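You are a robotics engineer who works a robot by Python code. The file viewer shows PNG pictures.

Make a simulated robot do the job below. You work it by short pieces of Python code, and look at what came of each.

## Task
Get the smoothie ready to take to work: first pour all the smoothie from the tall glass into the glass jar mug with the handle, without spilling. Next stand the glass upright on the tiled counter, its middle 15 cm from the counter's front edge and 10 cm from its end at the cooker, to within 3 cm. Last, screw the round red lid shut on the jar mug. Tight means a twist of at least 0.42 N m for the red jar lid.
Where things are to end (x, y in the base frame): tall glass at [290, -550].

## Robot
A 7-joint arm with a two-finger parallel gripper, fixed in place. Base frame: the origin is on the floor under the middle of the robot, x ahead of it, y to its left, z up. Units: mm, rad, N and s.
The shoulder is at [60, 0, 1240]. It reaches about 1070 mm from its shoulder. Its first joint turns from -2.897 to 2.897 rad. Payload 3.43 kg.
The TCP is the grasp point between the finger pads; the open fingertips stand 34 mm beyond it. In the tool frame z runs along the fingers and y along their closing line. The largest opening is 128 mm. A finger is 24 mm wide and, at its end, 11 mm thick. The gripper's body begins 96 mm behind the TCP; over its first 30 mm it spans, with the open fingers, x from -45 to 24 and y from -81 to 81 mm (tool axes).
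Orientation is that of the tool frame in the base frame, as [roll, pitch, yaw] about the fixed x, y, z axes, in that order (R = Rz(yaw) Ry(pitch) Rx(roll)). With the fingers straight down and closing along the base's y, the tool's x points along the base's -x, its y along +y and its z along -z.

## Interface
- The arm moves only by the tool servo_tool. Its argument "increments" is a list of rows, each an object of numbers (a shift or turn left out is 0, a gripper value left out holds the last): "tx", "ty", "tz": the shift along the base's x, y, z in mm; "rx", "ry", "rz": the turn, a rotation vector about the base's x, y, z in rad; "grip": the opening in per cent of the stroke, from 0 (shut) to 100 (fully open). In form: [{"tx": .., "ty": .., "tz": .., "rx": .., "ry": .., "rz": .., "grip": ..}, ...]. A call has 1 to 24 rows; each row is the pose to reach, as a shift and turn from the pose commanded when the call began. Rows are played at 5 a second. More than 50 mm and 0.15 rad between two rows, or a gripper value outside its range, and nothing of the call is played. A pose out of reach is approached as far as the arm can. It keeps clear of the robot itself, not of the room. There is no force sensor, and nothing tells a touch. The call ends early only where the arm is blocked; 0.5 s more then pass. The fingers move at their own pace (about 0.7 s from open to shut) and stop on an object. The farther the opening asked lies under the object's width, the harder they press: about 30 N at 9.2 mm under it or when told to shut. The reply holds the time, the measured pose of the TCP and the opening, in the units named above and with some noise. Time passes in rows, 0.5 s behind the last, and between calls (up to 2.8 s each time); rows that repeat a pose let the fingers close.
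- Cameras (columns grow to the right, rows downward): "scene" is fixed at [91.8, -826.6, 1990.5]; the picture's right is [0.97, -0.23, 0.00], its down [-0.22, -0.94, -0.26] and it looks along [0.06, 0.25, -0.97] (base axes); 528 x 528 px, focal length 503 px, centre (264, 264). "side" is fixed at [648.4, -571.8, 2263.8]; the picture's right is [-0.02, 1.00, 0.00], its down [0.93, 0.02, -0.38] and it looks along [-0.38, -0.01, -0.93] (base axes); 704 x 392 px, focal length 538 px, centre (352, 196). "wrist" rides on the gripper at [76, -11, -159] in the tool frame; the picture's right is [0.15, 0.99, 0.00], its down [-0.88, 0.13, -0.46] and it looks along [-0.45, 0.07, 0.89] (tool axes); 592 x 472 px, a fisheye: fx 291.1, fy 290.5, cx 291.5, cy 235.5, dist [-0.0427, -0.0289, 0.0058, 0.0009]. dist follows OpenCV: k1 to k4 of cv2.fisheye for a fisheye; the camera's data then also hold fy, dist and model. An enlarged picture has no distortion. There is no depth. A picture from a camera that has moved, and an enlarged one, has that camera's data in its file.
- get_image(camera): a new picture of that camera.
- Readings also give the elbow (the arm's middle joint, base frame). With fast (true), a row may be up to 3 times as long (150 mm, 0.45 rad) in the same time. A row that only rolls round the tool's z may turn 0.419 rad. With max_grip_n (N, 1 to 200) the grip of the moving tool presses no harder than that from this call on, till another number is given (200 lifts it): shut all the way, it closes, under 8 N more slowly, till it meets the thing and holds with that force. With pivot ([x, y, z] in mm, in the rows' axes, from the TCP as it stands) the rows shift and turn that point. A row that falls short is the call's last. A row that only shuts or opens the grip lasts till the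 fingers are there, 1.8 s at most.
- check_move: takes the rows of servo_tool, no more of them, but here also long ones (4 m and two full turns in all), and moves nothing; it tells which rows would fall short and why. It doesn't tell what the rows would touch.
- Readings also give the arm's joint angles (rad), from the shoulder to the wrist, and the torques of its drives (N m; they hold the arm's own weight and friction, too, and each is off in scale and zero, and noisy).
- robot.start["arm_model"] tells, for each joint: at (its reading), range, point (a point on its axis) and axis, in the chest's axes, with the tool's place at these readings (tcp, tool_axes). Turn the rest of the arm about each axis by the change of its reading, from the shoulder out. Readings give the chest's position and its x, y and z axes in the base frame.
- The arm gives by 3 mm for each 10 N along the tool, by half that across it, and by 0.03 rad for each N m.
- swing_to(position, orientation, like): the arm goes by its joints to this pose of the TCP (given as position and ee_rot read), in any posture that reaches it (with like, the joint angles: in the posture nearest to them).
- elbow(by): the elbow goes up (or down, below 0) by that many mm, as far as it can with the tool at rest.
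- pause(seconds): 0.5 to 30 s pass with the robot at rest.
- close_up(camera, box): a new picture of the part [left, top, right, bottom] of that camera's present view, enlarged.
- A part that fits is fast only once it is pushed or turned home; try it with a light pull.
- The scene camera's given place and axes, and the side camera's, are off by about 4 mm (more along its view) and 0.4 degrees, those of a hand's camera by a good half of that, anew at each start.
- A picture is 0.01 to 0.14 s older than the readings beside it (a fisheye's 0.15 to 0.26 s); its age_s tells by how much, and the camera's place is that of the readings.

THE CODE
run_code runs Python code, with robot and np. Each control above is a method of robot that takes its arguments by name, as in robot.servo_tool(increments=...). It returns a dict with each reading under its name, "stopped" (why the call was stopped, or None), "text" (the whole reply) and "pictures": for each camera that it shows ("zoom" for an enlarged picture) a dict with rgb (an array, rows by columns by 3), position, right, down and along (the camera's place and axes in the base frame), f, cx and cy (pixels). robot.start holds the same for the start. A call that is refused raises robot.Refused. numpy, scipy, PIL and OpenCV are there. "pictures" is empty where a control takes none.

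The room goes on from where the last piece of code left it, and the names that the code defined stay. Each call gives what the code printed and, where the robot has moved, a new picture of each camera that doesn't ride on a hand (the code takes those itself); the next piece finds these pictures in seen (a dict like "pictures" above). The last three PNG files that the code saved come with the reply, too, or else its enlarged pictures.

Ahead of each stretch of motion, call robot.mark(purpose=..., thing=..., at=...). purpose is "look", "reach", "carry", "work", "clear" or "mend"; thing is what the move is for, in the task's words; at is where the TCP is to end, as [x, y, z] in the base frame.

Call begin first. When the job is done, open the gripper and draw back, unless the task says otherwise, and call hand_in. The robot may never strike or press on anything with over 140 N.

Request:
begin()

```text
The code runs in /workdir/runs/start0.
time: 0.0
position: [397.6, -361.8, 1315.3]
ee_rot: [-3.14, 0.0, -3.14]
opening: 127.8
joint angles: [-0.105, 2.023, 1.178, 1.738, -2.103, -1.841, -1.799]
joint torques: [-2.16, 34.21, -13.4, -4.67, -0.03, -0.03, -0.25]
elbow: [445.9, 4.2, 1445.4]
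chest position: [60.2, 0.4, 1239.5]
chest axes: [[1.0, -0.0004, 0.0001], [0.0004, 1.0, 0.0], [-0.0001, 0.0, 1.0]]
at 0 s; pictures: scene, side
```

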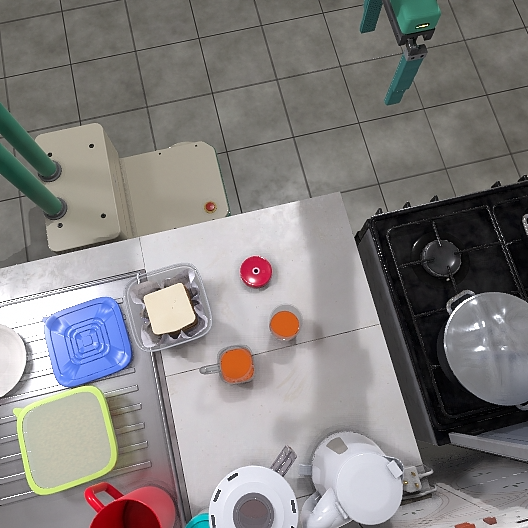

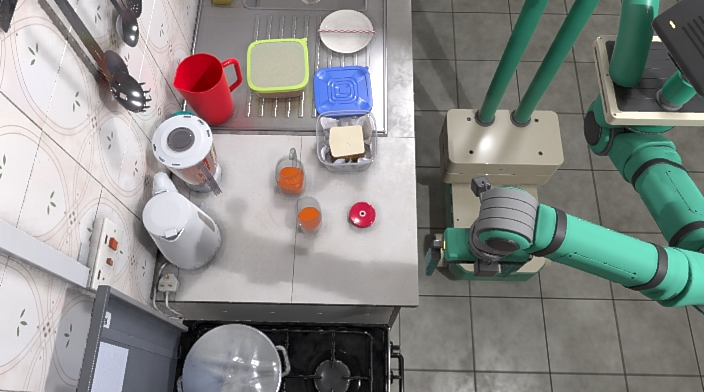

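```python
import json, os
from PIL import Image
s=robot.start
print({k:v for k,v in s.items() if k!='pictures'})
for k,p in s['pictures'].items():
    print(k,{a:b for a,b in p.items() if a!='rgb'})
z1=robot.close_up(camera='scene',box=[190,240,330,400])
z2=robot.close_up(camera='side',box=[260,135,390,250])
w=robot.get_image(camera='wrist')
print(z1['text']);print({a:b for a,b in z1['pictures']['zoom'].items() if a!='rgb'})
print({a:b for a,b in w['pictures']['wrist'].items() if a!='rgb'})
Image.fromarray(z1['pictures']['zoom']['rgb']).save('a.png')
Image.fromarray(z2['pictures']['zoom']['rgb']).save('b.png')
Image.fromarray(w['pictures']['wrist']['rgb']).save('c.png')
```

```text
{'stopped': None, 'text': 'time: 0.0\nposition: [397.6, -361.8, 1315.3]\nee_rot: [-3.14, 0.0, -3.14]\nopening: 127.8\njoint angles: [-0.105, 2.023, 1.178, 1.738, -2.103, -1.841, -1.799]\njoint torques: [-2.16, 34.21, -13.4, -4.67, -0.03, -0.03, -0.25]\nelbow: [445.9, 4.2, 1445.4]\nchest position: [60.2, 0.4, 1239.5]\nchest axes: [[1.0, -0.0004, 0.0001], [0.0004, 1.0, 0.0], [-0.0001, 0.0, 1.0]]', 'time': 0.0, 'position': [397.6, -361.8, 1315.3], 'ee_rot': [-3.14, 0.0, -3.14], 'opening': 127.8, 'joint angles': [-0.105, 2.023, 1.178, 1.738, -2.103, -1.841, -1.799], 'joint torques': [-2.16, 34.21, -13.4, -4.67, -0.03, -0.03, -0.25], 'elbow': [445.9, 4.2, 1445.4], 'chest position': [60.2, 0.4, 1239.5], 'chest axes': [[1.0, -0.0004, 0.0001], [0.0004, 1.0, 0.0], [-0.0001, 0.0, 1.0]], 'arm_model': {'at': [-0.10489, 2.02301, 1.1774, 1.73852, -2.10225, -1.84097, -1.79891], 'range': [[-2.86234, 2.86234], [-1.46608, 2.16421], [-2.56563, 2.56563], [0.03491, 2.56563], [-2.86234, 2.86234], [-2.00713, 2.00713], [-3.00197, 3.00197]], 'point': [[0.1, 0.1, 100.2], [0.1, 0.0, 0.2], [116.7, 12.3, 57.1], [386.0, 3.0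, 204.0], [394.4, -115.3, 256.8], [337.2, -361.3, 326.7], [337.2, -361.3, 256.7]], 'axis': [[-0.0001, 0.0, -1.0], [0.1048, -0.9945, 0.0], [0.8946, 0.0942, 0.4368], [0.4414, -0.339, -0.8308], [-0.2182, -0.9386, 0.2671], [-0.974, 0.2265, 0.0001], [-0.0002, -0.0001, -1.0]], 'slides': [False, False, False, False, False, False, False], 'tcp': [337.2, -361.3, 75.7], 'tool_axes': [[-1.0, 0.0004, 0.0002], [0.0004, 1.0, -0.0001], [-0.0002, -0.0001, -1.0]]}}
scene {'position': array([  91.8, -826.6, 1990.5]), 'right': array([ 0.9728, -0.2318,  0.    ]), 'down': array([-0.2237, -0.939 , -0.2611]), 'along': array([ 0.0605,  0.254 , -0.9653]), 'f': 502.6, 'cx': 264.0, 'cy': 264.0, 'age_s': 0.081}
wrist {'position': array([ 320.3, -372.9, 1474.2]), 'right': array([-1.452e-01,  9.894e-01,  3.000e-04]), 'down': array([0.8814, 0.1293, 0.4543]), 'along': array([ 0.4494,  0.0661, -0.8908]), 'f': 291.1, 'cx': 291.5, 'cy': 235.5, 'fy': 290.5, 'dist': array([-0.0427, -0.0289,  0.0058,  0.0009]), 'model': 'fisheye', 'age_s': 0.24}
side {'position': array([ 648.4, -571.8, 2263.8]), 'right': array([-0.0224,  0.9997,  0.    ]), 'down': array([ 0.9259,  0.0208, -0.3772]), 'along': array([-0.3771, -0.0085, -0.9261]), 'f': 538.5, 'cx': 352.0, 'cy': 196.0, 'age_s': 0.091}
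3.30 times; it has an f, cx and cy of its own
{'position': array([  91.8, -826.6, 1990.5]), 'right': array([ 0.9728, -0.2318,  0.    ]), 'down': array([-0.2237, -0.939 , -0.2611]), 'along': array([ 0.0605,  0.254 , -0.9653]), 'f': 1658.5, 'cx': 277.2, 'cy': 79.2, 'age_s': 0.081}
{'position': array([ 320.3, -372.9, 1474.2]), 'right': array([-1.452e-01,  9.894e-01,  3.000e-04]), 'down': array([0.8814, 0.1293, 0.4543]), 'along': array([ 0.4494,  0.0661, -0.8908]), 'f': 291.1, 'cx': 291.5, 'cy': 235.5, 'fy': 290.5, 'dist': array([-0.0427, -0.0289,  0.0058,  0.0009]), 'model': 'fisheye', 'age_s': 0.24}
at 0 s; pictures: a.png, b.png, c.png
```

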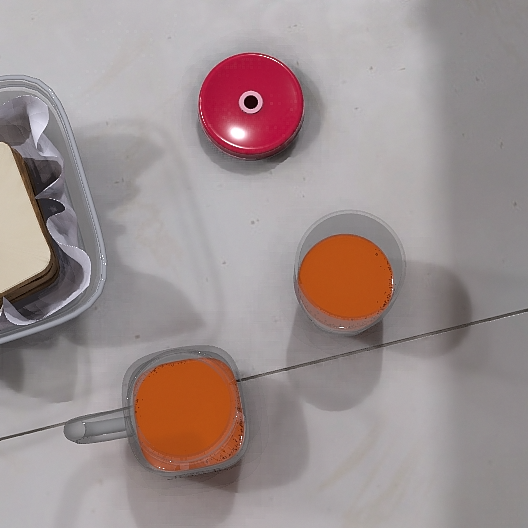

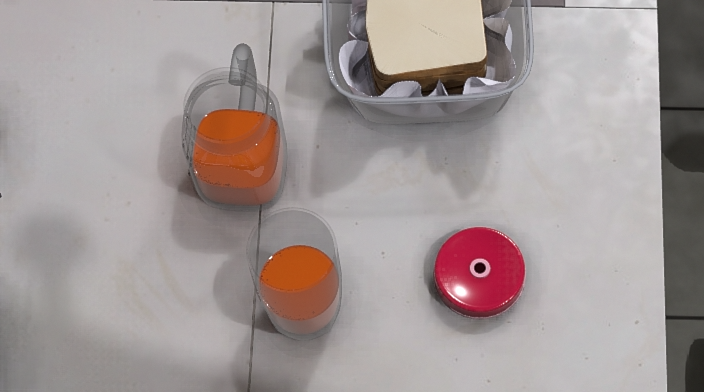

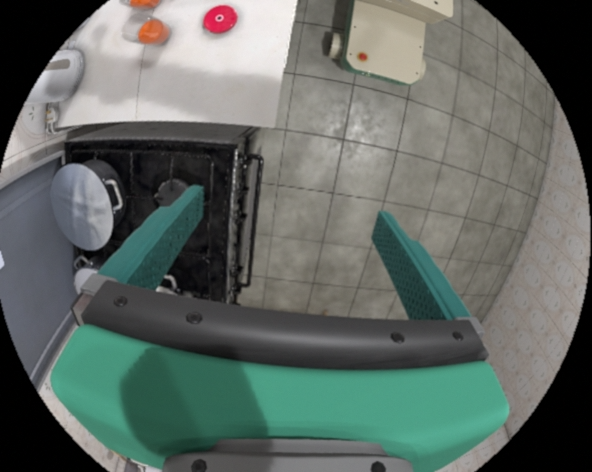

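```python
import cv2
from scipy.spatial.transform import Rotation as Rot
def ray(c,u,v):
    if c.get('model')=='fisheye':
        K=np.array([[c['f'],0,c['cx']],[0,c['fy'],c['cy']],[0,0,1.]])
        x,y=cv2.fisheye.undistortPoints(np.array([[[u,v]]],float),K,np.array(c['dist'],float)).ravel()
    else:
        x,y=(u-c['cx'])/c['f'],(v-c['cy'])/c['f']
    d=x*np.array(c['right'])+y*np.array(c['down'])+np.array(c['along'])
    return np.array(c['position'],float),d/np.linalg.norm(d)
def atz(c,u,v,z):
    o,d=ray(c,u,v); return o+d*(z-o[2])/d[2]
def tri(*obs):
    A=np.zeros((3,3));b=np.zeros(3);rs=[]
    for c,u,v in obs:
        o,d=ray(c,u,v);M=np.eye(3)-np.outer(d,d);A+=M;b+=M@o;rs.append((o,M))
    p=np.linalg.solve(A,b)
    return p,[round(float(np.linalg.norm(M@(p-o))),2) for o,M in rs]
def proj(c,P):
    P=np.atleast_2d(P).astype(float)-np.array(c['position'])
    X=np.stack([P@np.array(c['right']),P@np.array(c['down']),P@np.array(c['along'])],1)
    if c.get('model')=='fisheye':
        r=np.hypot(X[:,0],X[:,1]);th=np.arctan2(r,X[:,2]);k=c['dist']
        td=th*(1+k[0]*th**2+k[1]*th**4+k[2]*th**6+k[3]*th**8)
        return np.stack([c['cx']+c['f']*td*X[:,0]/r,c['cy']+c['fy']*td*X[:,1]/r],1)
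    return np.stack([c['cx']+c['f']*X[:,0]/X[:,2],c['cy']+c['f']*X[:,1]/X[:,2]],1)
def zoom(cam,box):
    return robot.close_up(camera=cam,box=[int(b) for b in box])['pictures']['zoom']
def save(c,n,scale=1):
    im=c['rgb'] if isinstance(c,dict) else c
    if scale!=1: im=cv2.resize(im,None,fx=scale,fy=scale,interpolation=cv2.INTER_CUBIC)
    Image.fromarray(im).save(n)
Z1=z1['pictures']['zoom'];Z2=z2['pictures']['zoom'];W0=w['pictures']['wrist']
print('lid',tri((Z1,251,102),(Z2,480,267.5)))
print('lid w',tri((Z1,251,102),(Z2,480,267.5),(W0,219.5,18)))
S0=s['pictures']['scene'];D0=s['pictures']['side']
print('corner',tri((S0,340,192),(D0,417.5,305.5)))
J1=zoom('scene',[192,330,262,400]);J2=zoom('side',[262,140,322,200]);G1=zoom('scene',[255,293,315,353]);G2=zoom('side',[284,190,334,240])
print([x['rgb'].shape for x in (J1,J2,G1,G2)])
save(J1,'a.png',2);save(J2,'b.png',2);save(G2,'c.png',2)
```

```text
lid (array([ 140.53474372, -552.4584394 ,  896.2118234 ]), [2.55, 2.55])
lid w (array([ 140.68458989, -549.73728076,  882.96756014]), [2.95, 5.83, 4.84])
corner (array([ 381.2784325 , -406.00078995,  876.63413177]), [4.03, 4.03])
[(528, 528, 3), (392, 704, 3), (528, 528, 3), (392, 704, 3)]
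at 0 s; pictures: a.png, b.png, c.png
```

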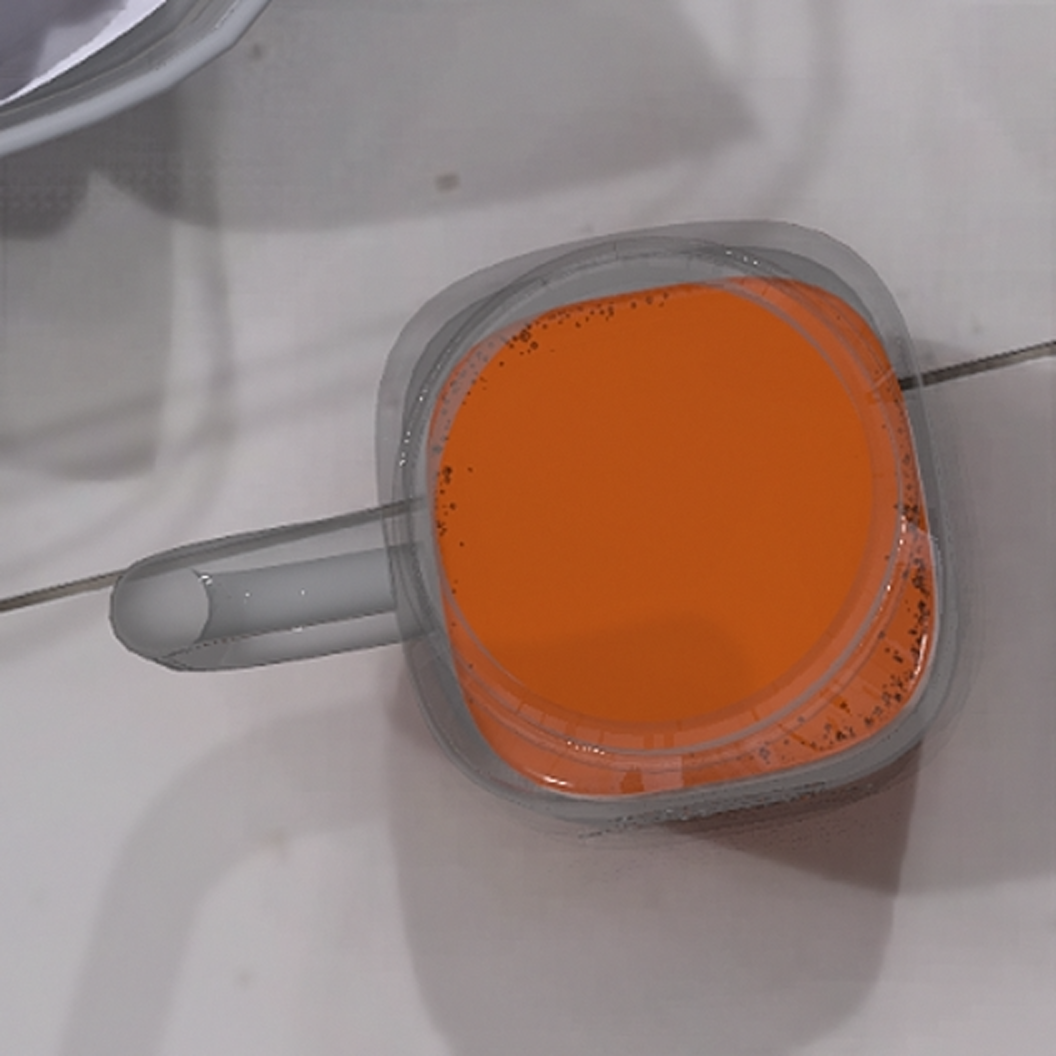

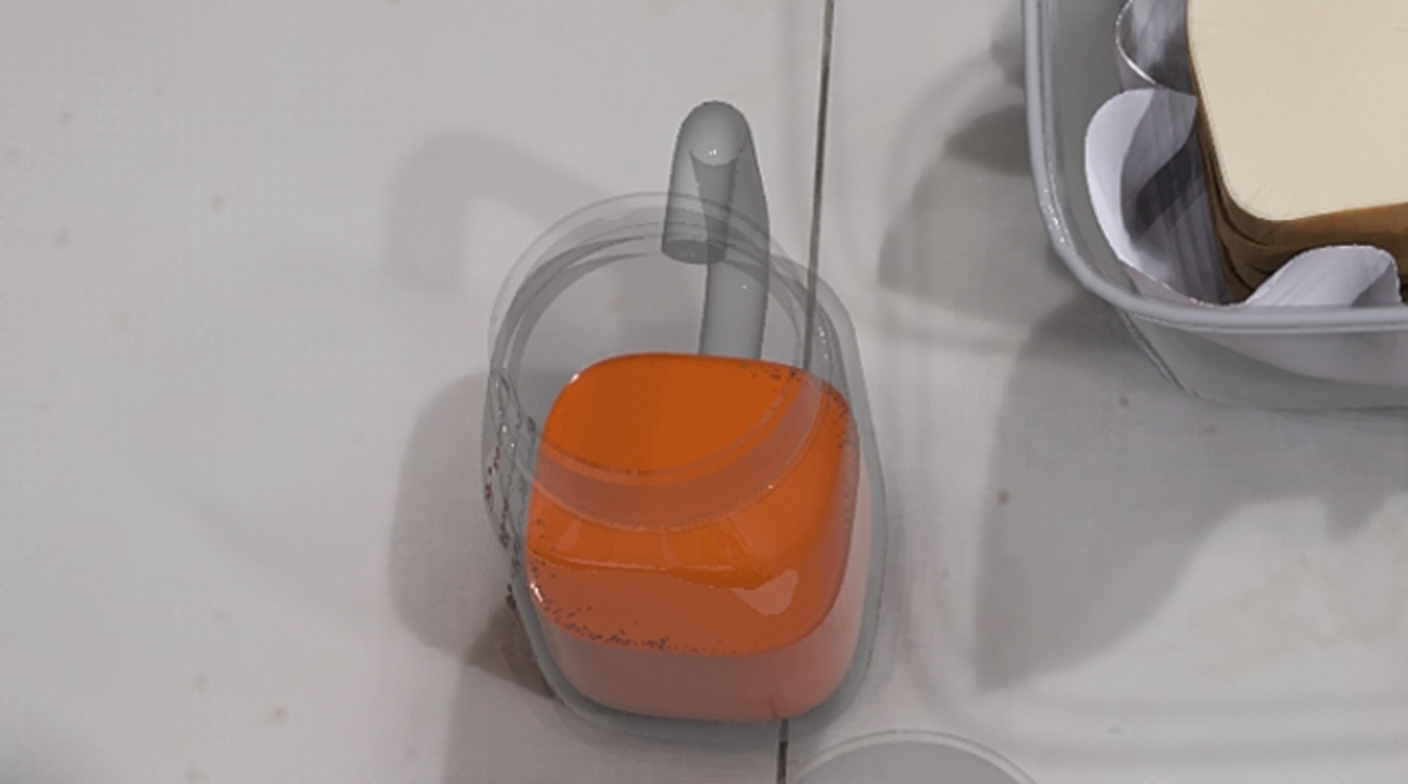

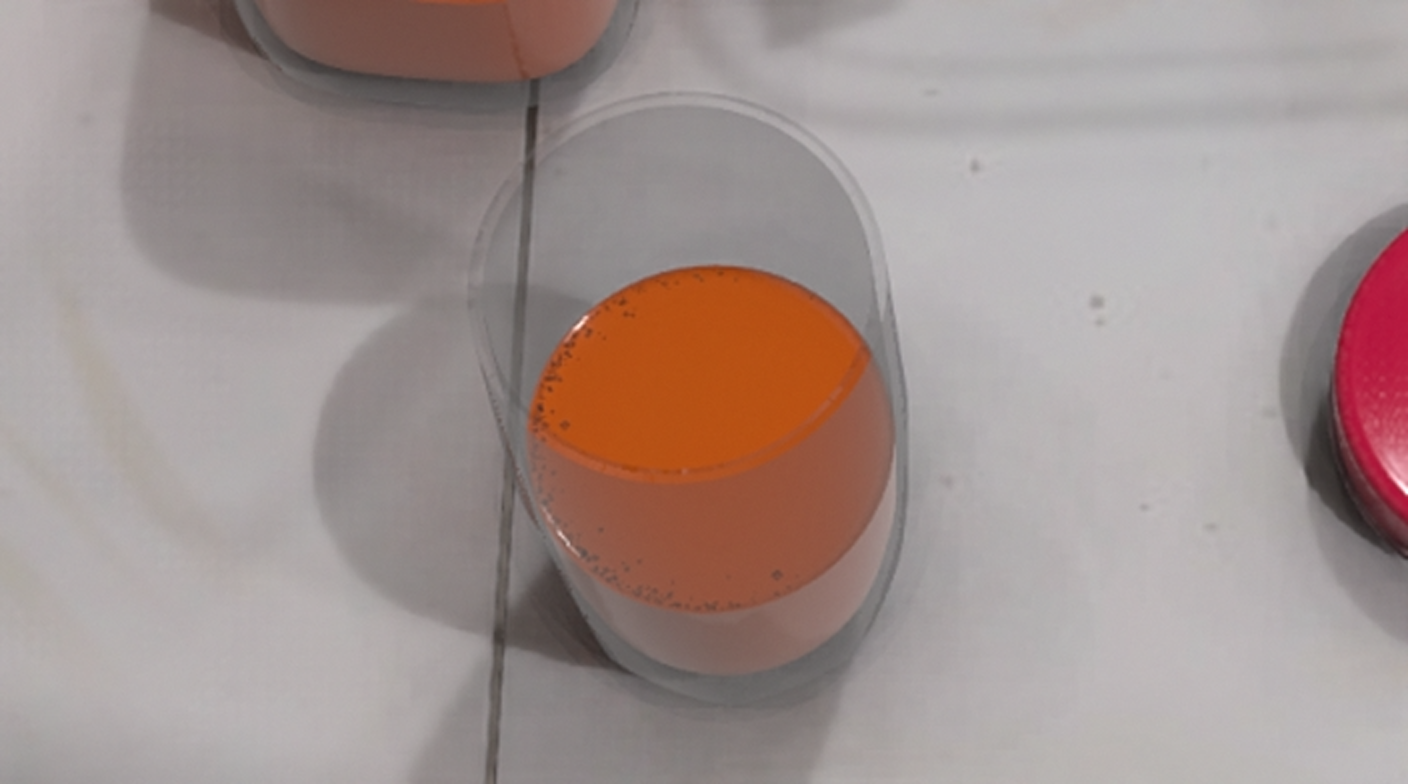

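```python
C1=zoom('scene',[300,170,400,270]);C2=zoom('side',[330,250,450,320])
save(G1,'a.png',2);save(C1,'b.png',2);save(C2,'c.png',2)
```

```text
at 0 s; pictures: a.png, b.png, c.png
```

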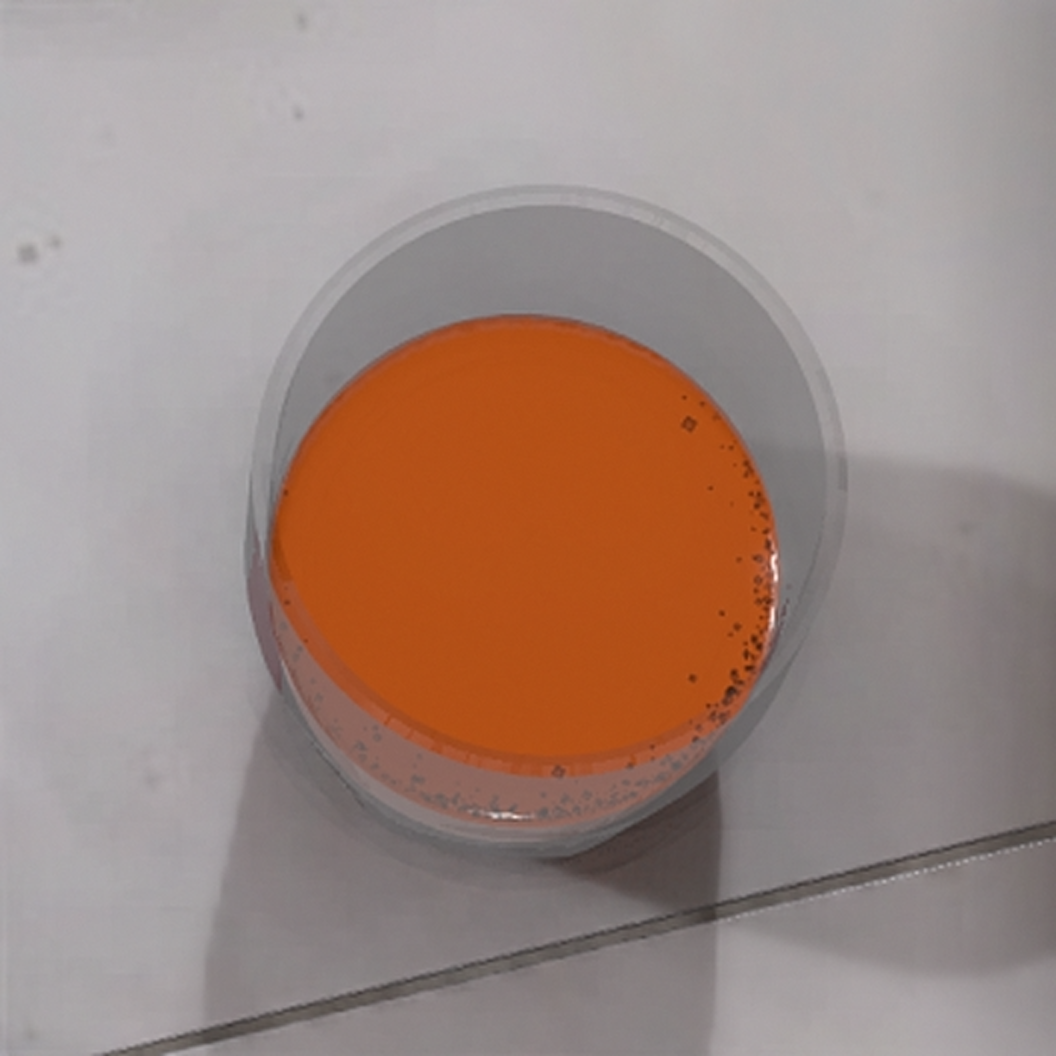

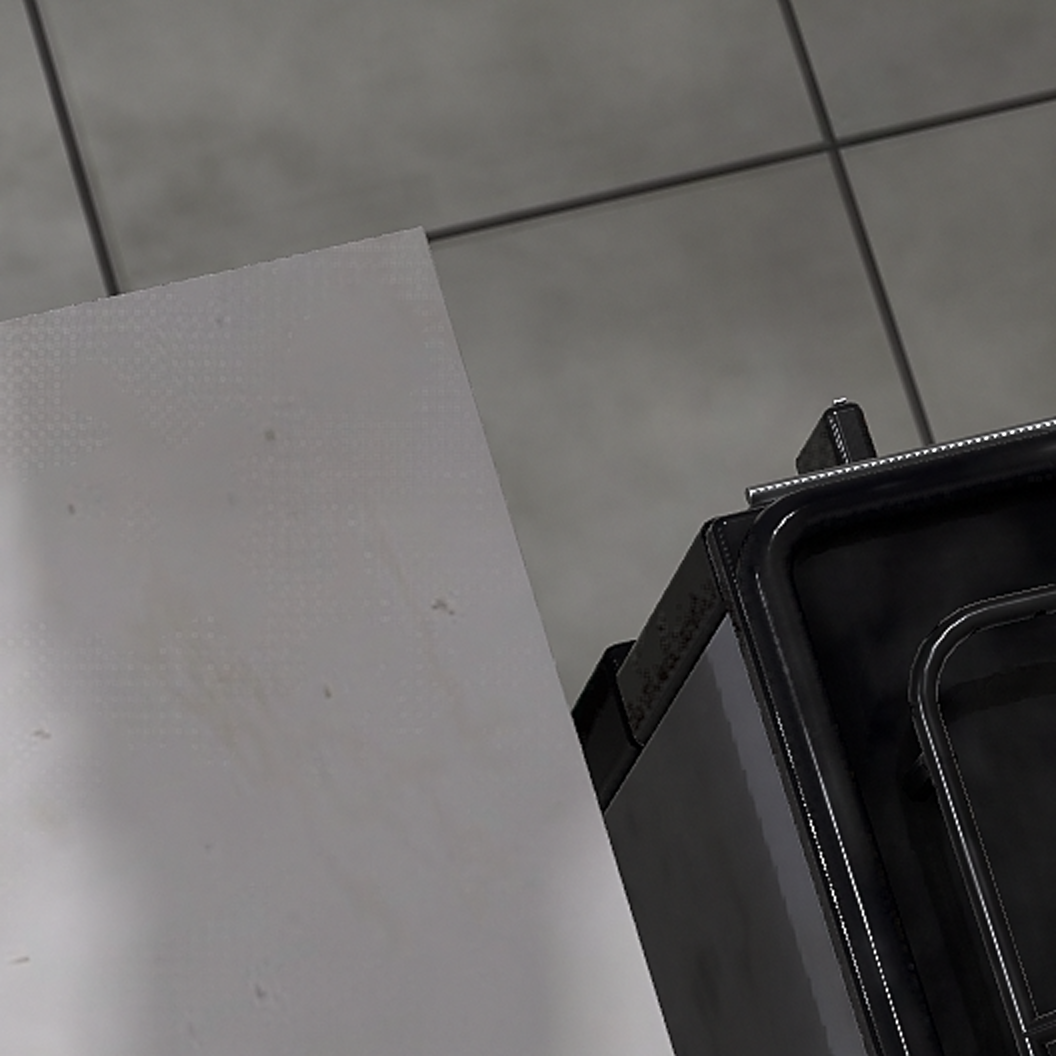

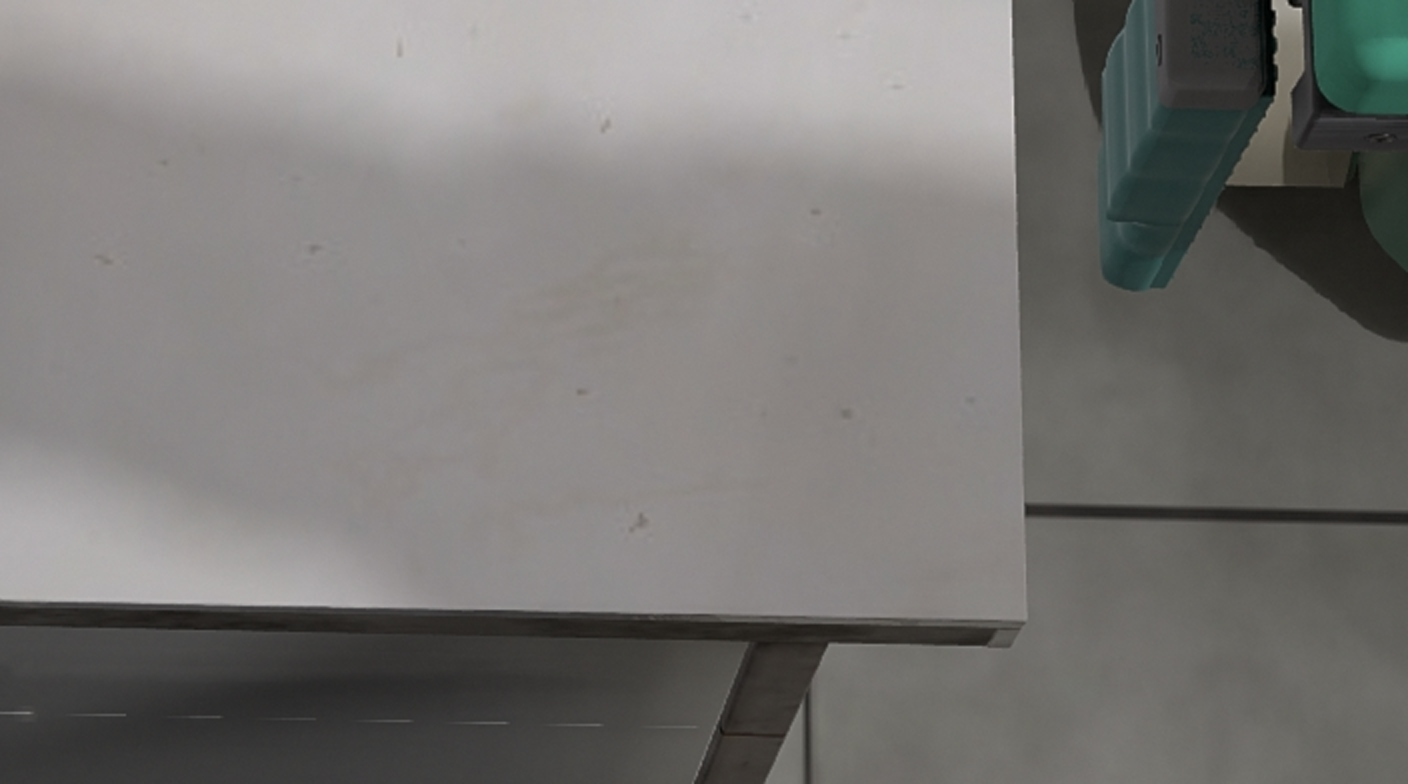

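```python
E1=zoom('scene',[100,200,200,300]);E2=zoom('side',[330,90,450,160]);F1=zoom('scene',[350,0,460,110])
save(E1,'a.png',2);save(E2,'b.png',2);save(F1,'c.png',2)
```

```text
at 0 s; pictures: a.png, b.png, c.png
```

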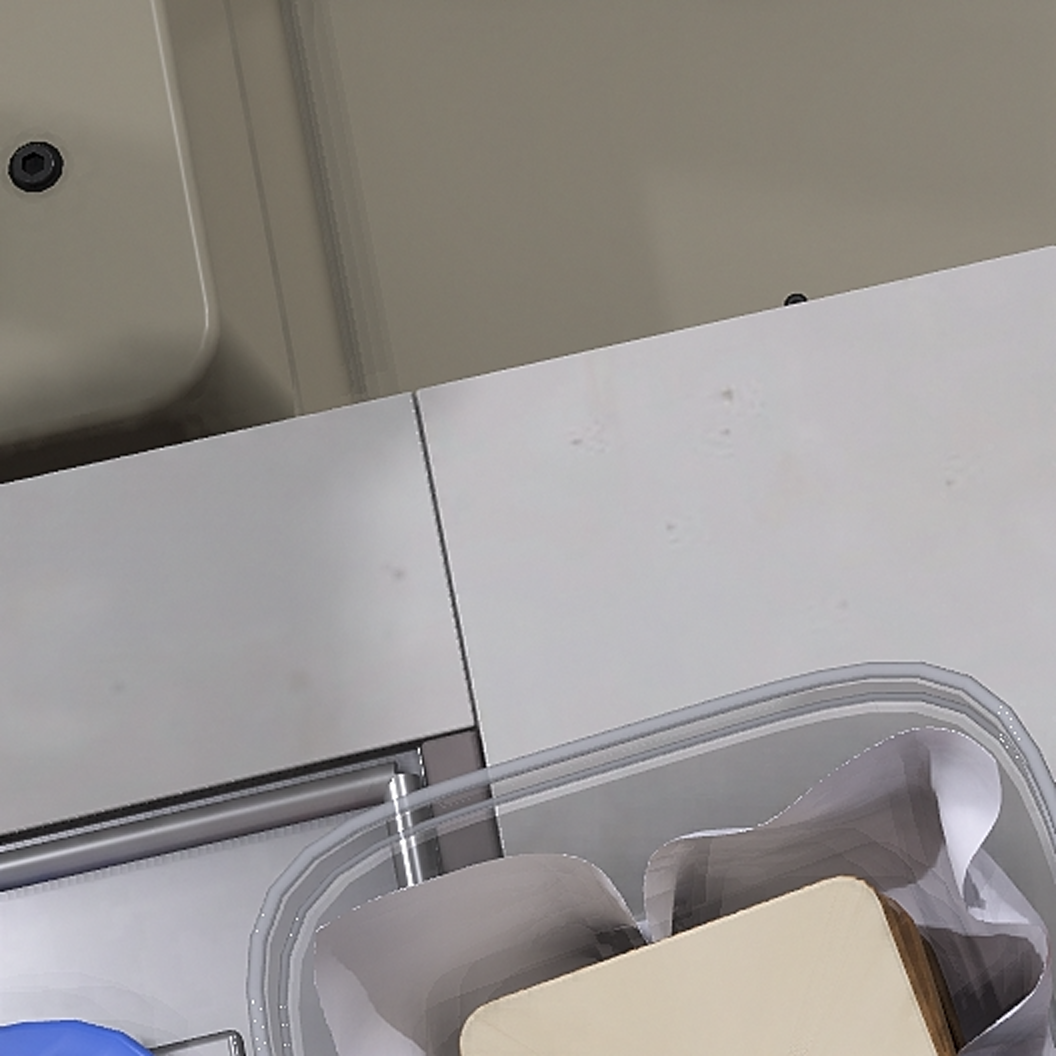

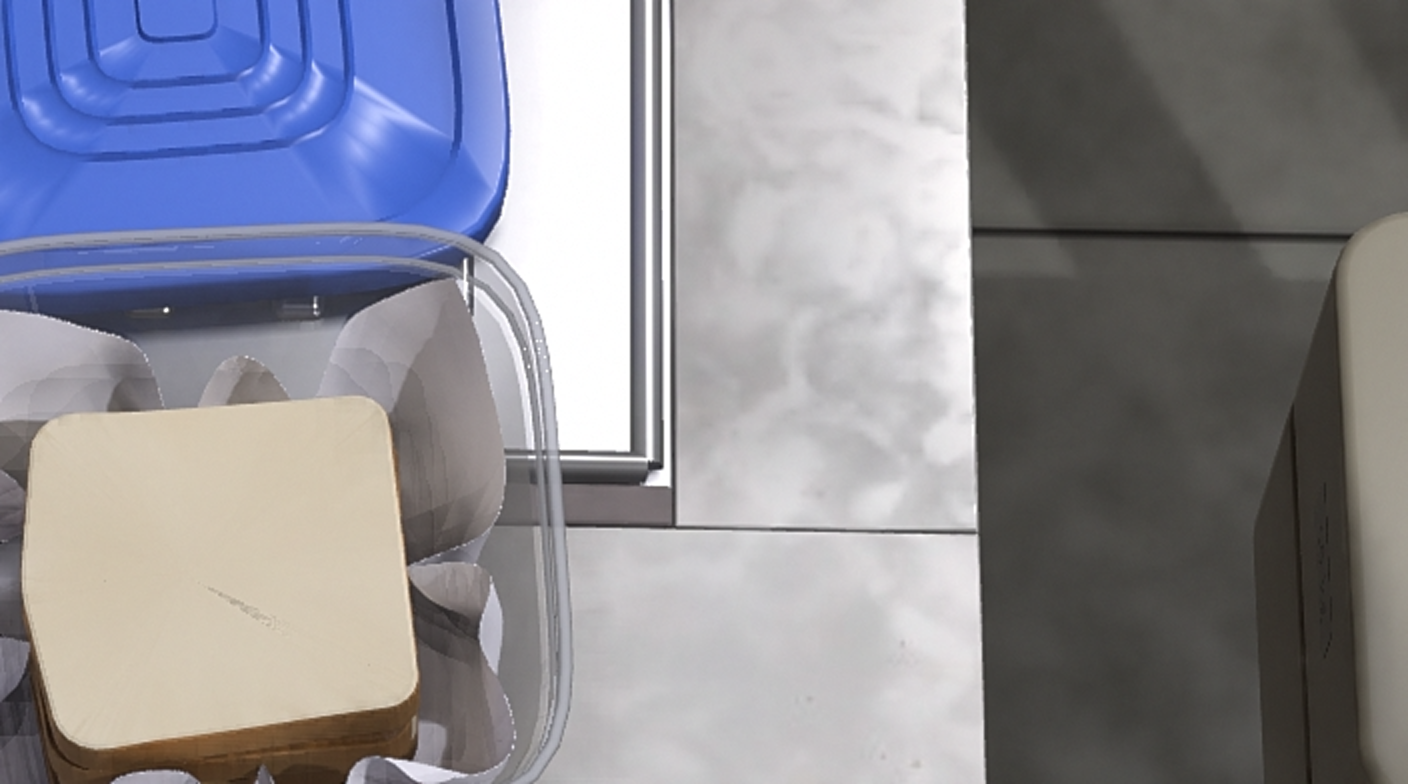

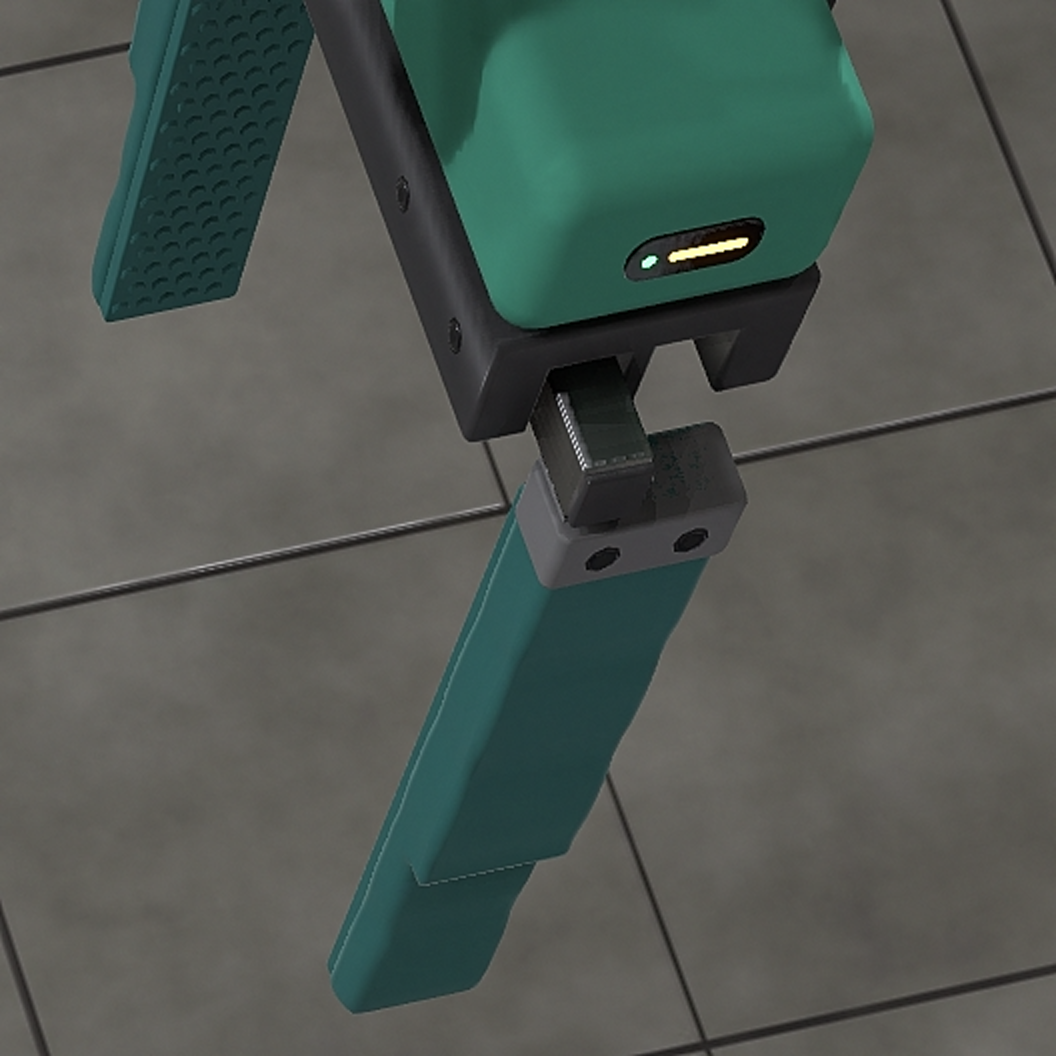

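```python
W1=zoom('wrist',[110,0,260,70]);W2=zoom('wrist',[110,40,310,160]);L2=zoom('side',[335,195,390,235])
print({a:b for a,b in W1.items() if a!='rgb'})
save(W1,'a.png',2);save(W2,'b.png',2);save(L2,'c.png',2)
```

```text
{'position': array([ 320.3, -372.9, 1474.2]), 'right': array([-1.452e-01,  9.894e-01,  3.000e-04]), 'down': array([0.8814, 0.1293, 0.4543]), 'along': array([ 0.4494,  0.0661, -0.8908]), 'f': 525.3, 'cx': 657.6, 'cy': 896.5, 'age_s': 0.24}
at 0 s; pictures: a.png, b.png, c.png
```

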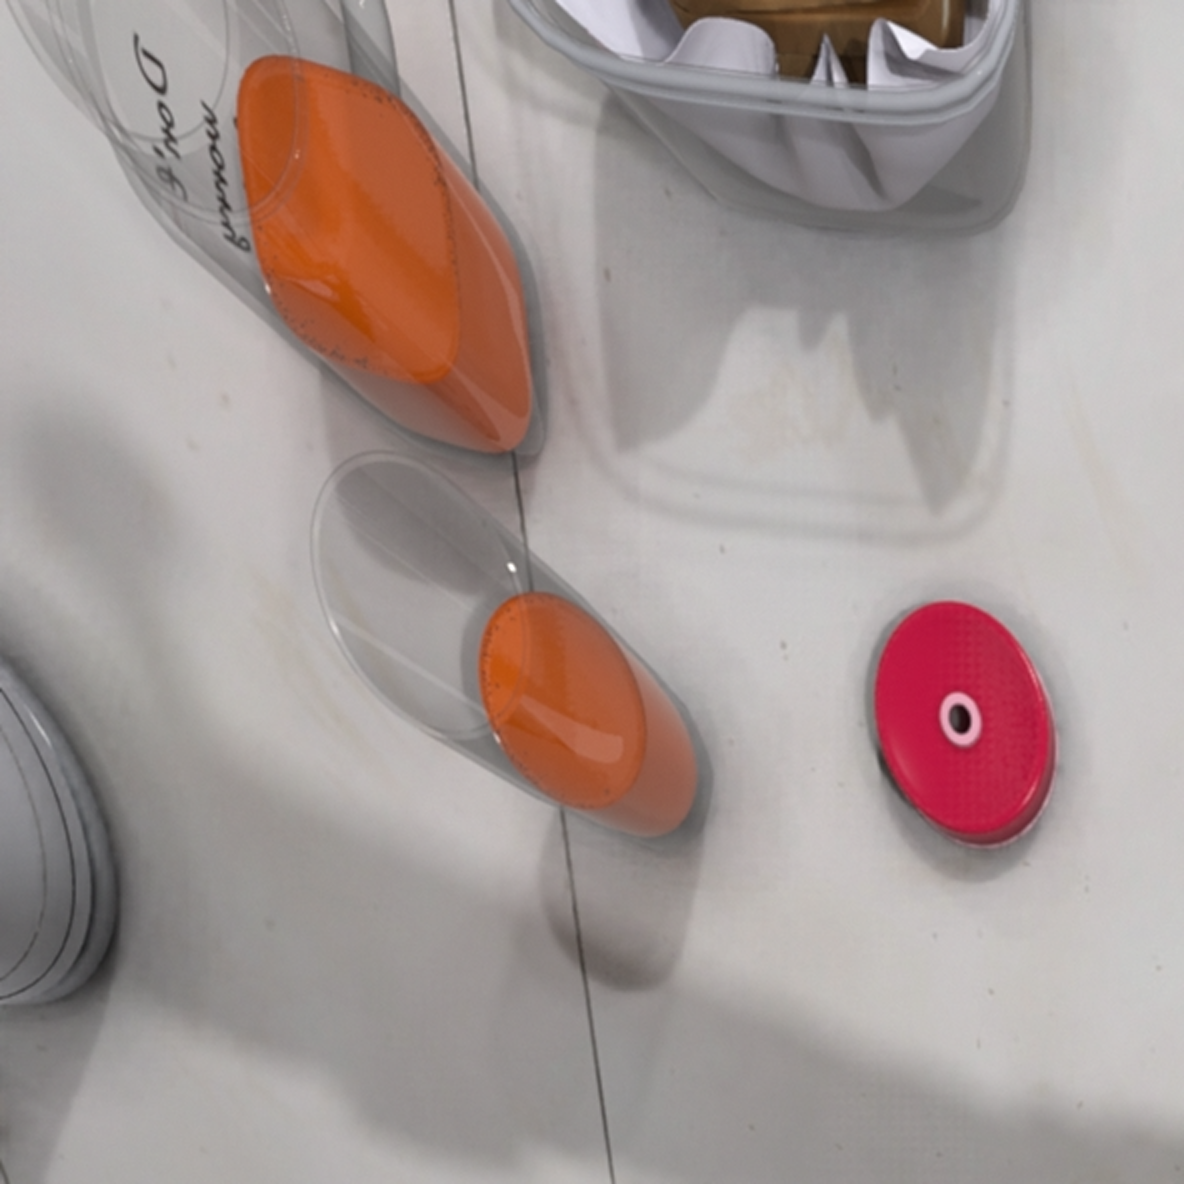

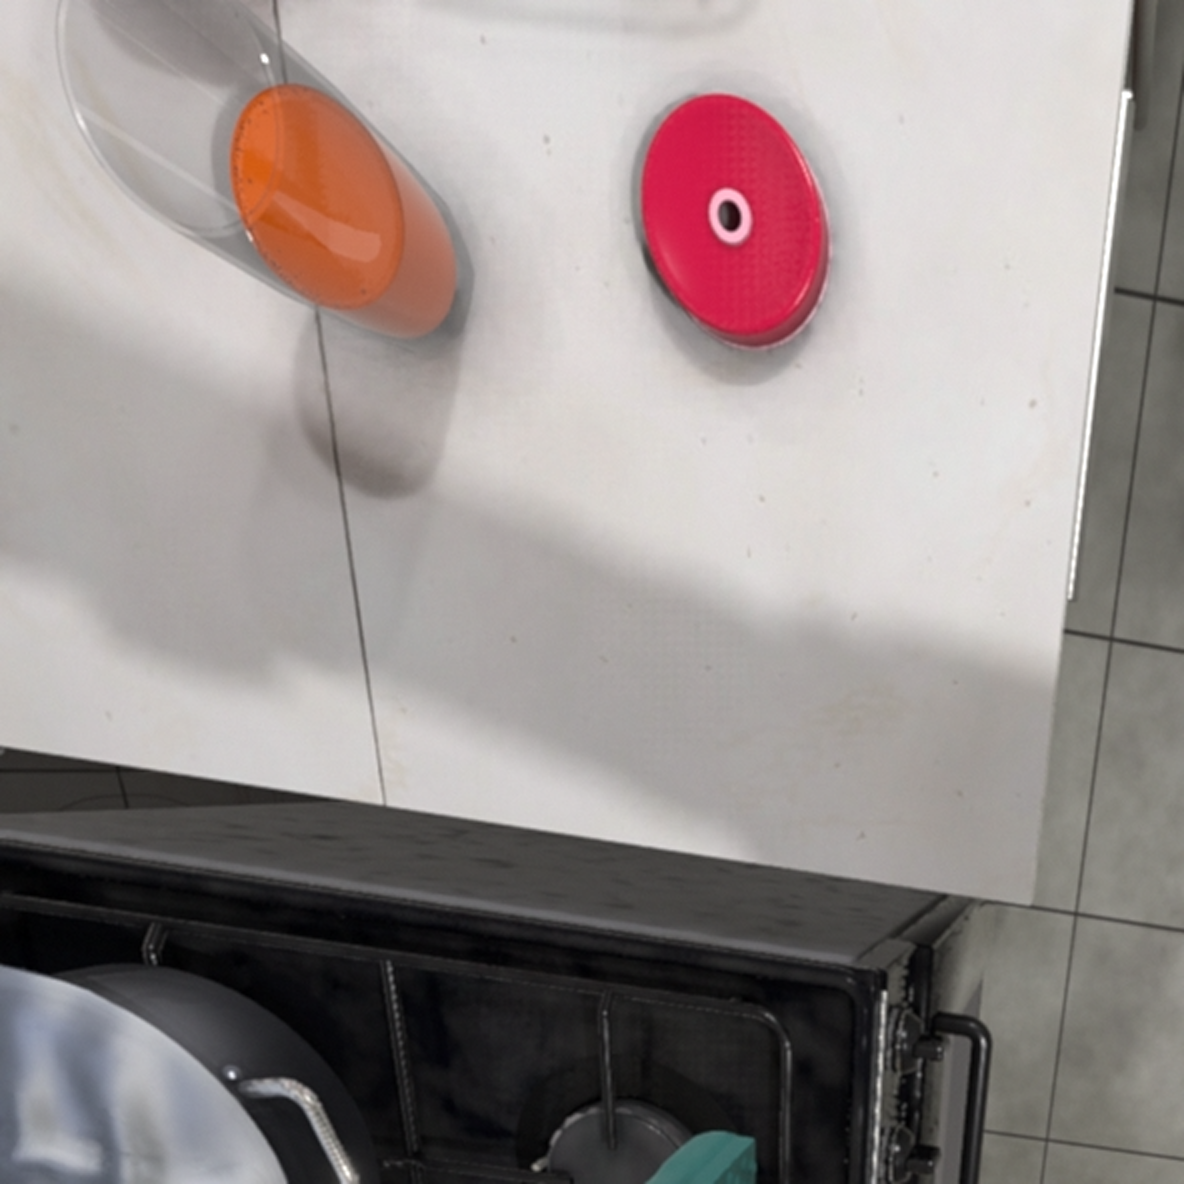

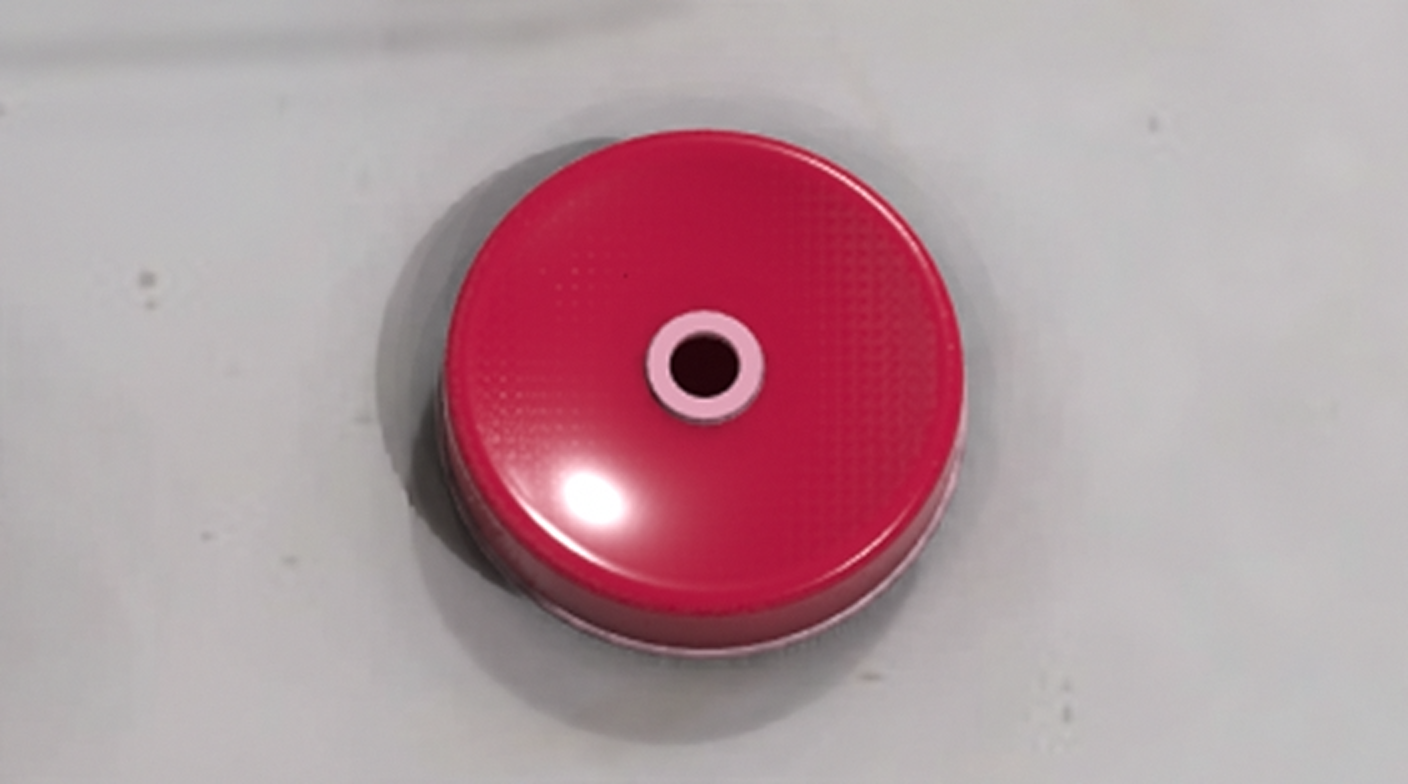

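```python
from scipy.optimize import least_squares
camname={}
for c in (Z1,S0,J1,G1,C1,E1,F1): c['n']='scene'
for c in (Z2,D0,J2,G2,C2,E2,L2): c['n']='side'
for c in (W0,W1,W2): c['n']='wrist'
def adj(c,x):
    d=dict(c);Rm=np.stack([c['right'],c['down'],c['along']],1)
    U,_,Vt=np.linalg.svd(Rm);Rm=U@Vt
    R2=Rm@Rot.from_rotvec(x[3:6]).as_matrix()
    d['position']=np.array(c['position'])+Rm@x[:3];d['right'],d['down'],d['along']=R2.T
    return d
h2=lambda c,u,v:(c,u/2,v/2)
pts=[ # (kind, obs)
('corner',[h2(C1,423,227),h2(C2,1026,620),h2(W2,1031,904)]),
('c',[h2(C1,270,435),h2(C2,846,413),h2(W2,960,793)]),
('c',[h2(C1,440,604),h2(C2,641,521),h2(W2,862,834)]),
('c',[h2(C1,71,510),h2(C2,815,212),h2(W2,958,682)]),
('c',[h2(C1,260,992),h2(C2,314,248),h2(W2,708,668)]),
('c',[h2(C1,19,960),h2(C2,400,47),h2(W2,749,552)]),
('c',[h2(G1,28,253),h2(G2,1097,301),h2(W2,546,140),h2(W1,783,645)]),
('c',[h2(J1,447,181),h2(J2,1003,496),h2(W1,607,274)]),
('front',[h2(E1,414,391),h2(E2,977,531)]),
('c',[h2(E1,475,727),h2(E2,675,526)]),
('free',[(Z1,251,102),h2(L2,705,364),h2(W1,960,718),h2(W2,730,215)]),
]
fixed=[(np.array([385.4,-297.6,1281.3]),h2(F1,106,322)),(np.array([409.4,-297.6,1281.3]),h2(F1,236,295))]
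idx={'scene':0,'side':6,'wrist':12}
def res(x):
    r=[]
    for n,i in idx.items():
        k=0.55 if n=='wrist' else 1
        r+=list(x[i:i+3]/(np.array([3,3,6])*k))+list(x[i+3:i+6]/(0.005*k))
    h=x[18]
    for j,(kind,obs) in enumerate(pts):
        P=x[19+3*j:22+3*j]
        if kind!='free': r.append((P[2]-h)/0.3)
        if kind=='corner': r+=[(P[0]-390)/2,(P[1]+400)/2]
        if kind=='front': r+=[(P[1]-x[20])/0.3]
        for c,u,v in obs:
            i=idx[c['n']];r+=list((proj(adj(c,x[i:i+6]),P)[0]-[u,v])/1.0)
    for P,(c,u,v) in fixed:
        i=idx[c['n']];r+=list((proj(adj(c,x[i:i+6]),P)[0]-[u,v])/5)
    return np.array(r)
x0=np.r_[np.zeros(18),870,np.concatenate([tri(*o)[0] for k,o in pts])]
sol=least_squares(res,x0);X=sol.x
np.set_printoptions(precision=3,suppress=True,linewidth=150)
cov=np.linalg.inv(sol.jac.T@sol.jac)
print(X[:18].reshape(3,6),X[18],np.sqrt(cov[18,18]));print(X[19:].reshape(-1,3));print(np.abs(sol.fun).max(),sol.cost,sol.fun[-4:])
CAL={n:X[i:i+6].copy() for n,i in idx.items()}
def A(c,n=None): return adj(c,CAL[n or c['n']])
print(atz(A(C1),833/2,146/2,0),atz(A(W2),1112/2,640/2,0),atz(A(W2),1078/2,914/2,0),atz(A(W2),1154/2,299/2,0))
```

```text
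[[-0.086  1.586  1.878 -0.003  0.002  0.003]
 [ 0.633  1.768 -1.762 -0.004  0.002  0.001]
 [-0.024 -0.283  1.21  -0.    -0.     0.001]] 853.8756608700896 4.540156041321665
[[ 387.041 -399.656  853.867]
 [ 339.169 -440.746  853.895]
 [ 365.682 -489.088  853.904]
 [ 290.642 -447.351  853.822]
 [ 302.128 -566.942  853.906]
 [ 252.182 -547.198  853.892]
 [ 123.87  -629.368  853.905]
 [  29.462 -687.35   853.876]
 [-107.478 -399.726  853.863]
 [-107.656 -479.654  853.828]
 [ 141.703 -549.91   872.069]]
1.4795852724564895 5.802111062537724 [-0.679  0.213 -0.374  0.161]
[780.7  -82.79   0.  ] [ 182.604 -376.179    0.   ] [ 480.778 -374.773    0.   ] [-116.395 -377.907    0.   ]
at 0 s; pictures: none, as the robot has not moved
```

```python
def fitc(obs,x0,fix={}):
    def f(x):
        x=x.copy()
        for k,v in fix.items(): x[k]=v
        r=[]
        for c,ps in obs:
            for u,v in ps:
                p=atz(c,u/2,v/2,x[2]);r.append(np.hypot(p[0]-x[0],p[1]-x[1])-x[3])
        return r
    so=least_squares(f,np.array(x0,float));x=so.x
    for k,v in fix.items(): x[k]=v
    return x,np.round(so.fun,1)
def circ(x,n=60):
    a=np.linspace(0,2*np.pi,n,endpoint=False);return np.stack([x[0]+x[3]*np.cos(a),x[1]+x[3]*np.sin(a),x[2]+0*a],1)
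def over(c,Ps,scale=2):
    im=cv2.resize(c['rgb'],None,fx=scale,fy=scale,interpolation=cv2.INTER_CUBIC)
    cols=[(0,255,0),(0,0,255),(255,255,0),(0,255,255),(255,0,255)]
    for i,P in enumerate(Ps):
        for u,v in proj(c,P)*scale:
            if abs(u)<5000 and abs(v)<5000: cv2.circle(im,(int(u),int(v)),1,cols[i%5],-1)
    return im
grim,r=fitc([(A(G1),[(545,183),(847,480),(560,778),(760,268),(335,272),(385,722)]),(A(G2),[(680,91),(470,290),(680,484),(830,150),(540,437)]),(A(W1),[(385,451),(311,545),(455,740),(530,645)])],[170,-680,980,32]);print('glass rim',grim,r)
gliq,r=fitc([(A(G1),[(525,314),(272,550),(780,570),(520,826)]),(A(G2),[(712,264),(528,435),(895,435),(712,611)]),(A(W1),[(530,592),(480,665),(595,808),(646,730)])],[170,-680,910,30]);print('glass liq',gliq,r)
jrim,r=fitc([(A(J1),[(650,237),(397,490),(902,490),(650,752)]),(A(J2),[(655,191),(489,335),(650,483),(812,340)]),(A(W1),[(180,160)])],[50,-750,980,32]);print('jar rim',jrim,r)
ltop,r=fitc([(A(L2),[(705,129),(446,370),(964,370),(705,612)]),(A(W1),[(948,601),(875,695),(975,834),(1051,735)]),(A(Z1),[(502,105),(398,204),(607,204),(502,306)])],[141,-550,870,35]);print('lid top',ltop,r)
gb,r=fitc([(A(G2),[(725,704),(620,668),(850,655)]),(A(W1),[(712,775)])],[170,-680,854,28],{0:grim[0],1:grim[1],2:854});print('glass bot',gb,r)
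save(over(A(W1),[circ(grim),circ(gliq),circ(jrim),circ(ltop),circ(gb)]),'a.png')
save(over(A(J2),[circ(grim),circ(gliq),circ(jrim),circ(ltop),circ(gb)]),'b.png')
save(over(A(G2),[circ(grim),circ(gliq),circ(jrim),circ(ltop),circ(gb)]),'c.png')
```

```text
glass rim [ 172.126 -691.508  985.865   33.853] [ 0.1 -0.2  0.3  0.2  0.2 -0.   0.3  0.1 -0.1 -0.2 -0.2 -0.3 -0.2  0.3 -0.3]
glass liq [ 171.91  -691.572  912.722   31.118] [ 0.1 -0.4  0.1  0.2  0.4  0.1 -0.  -0.1  0.  -0.4 -0.  -0.1]
jar rim [  53.434 -749.015  983.388   32.772] [ 0.4  0.1  0.2  0.1  0.  -0.2 -0.9 -0.5  0.7]
lid top [ 141.758 -549.584  869.51    36.377] [ 0.1  0.3 -0.2 -0.6 -0.1  0.2  0.2  0.8 -0.3 -0.2  0.2 -0.3]
glass bot [ 172.126 -691.508  854.      28.35 ] [ 0.   1.  -0.1 -0.9]
at 0 s; pictures: a.png, b.png, c.png
```

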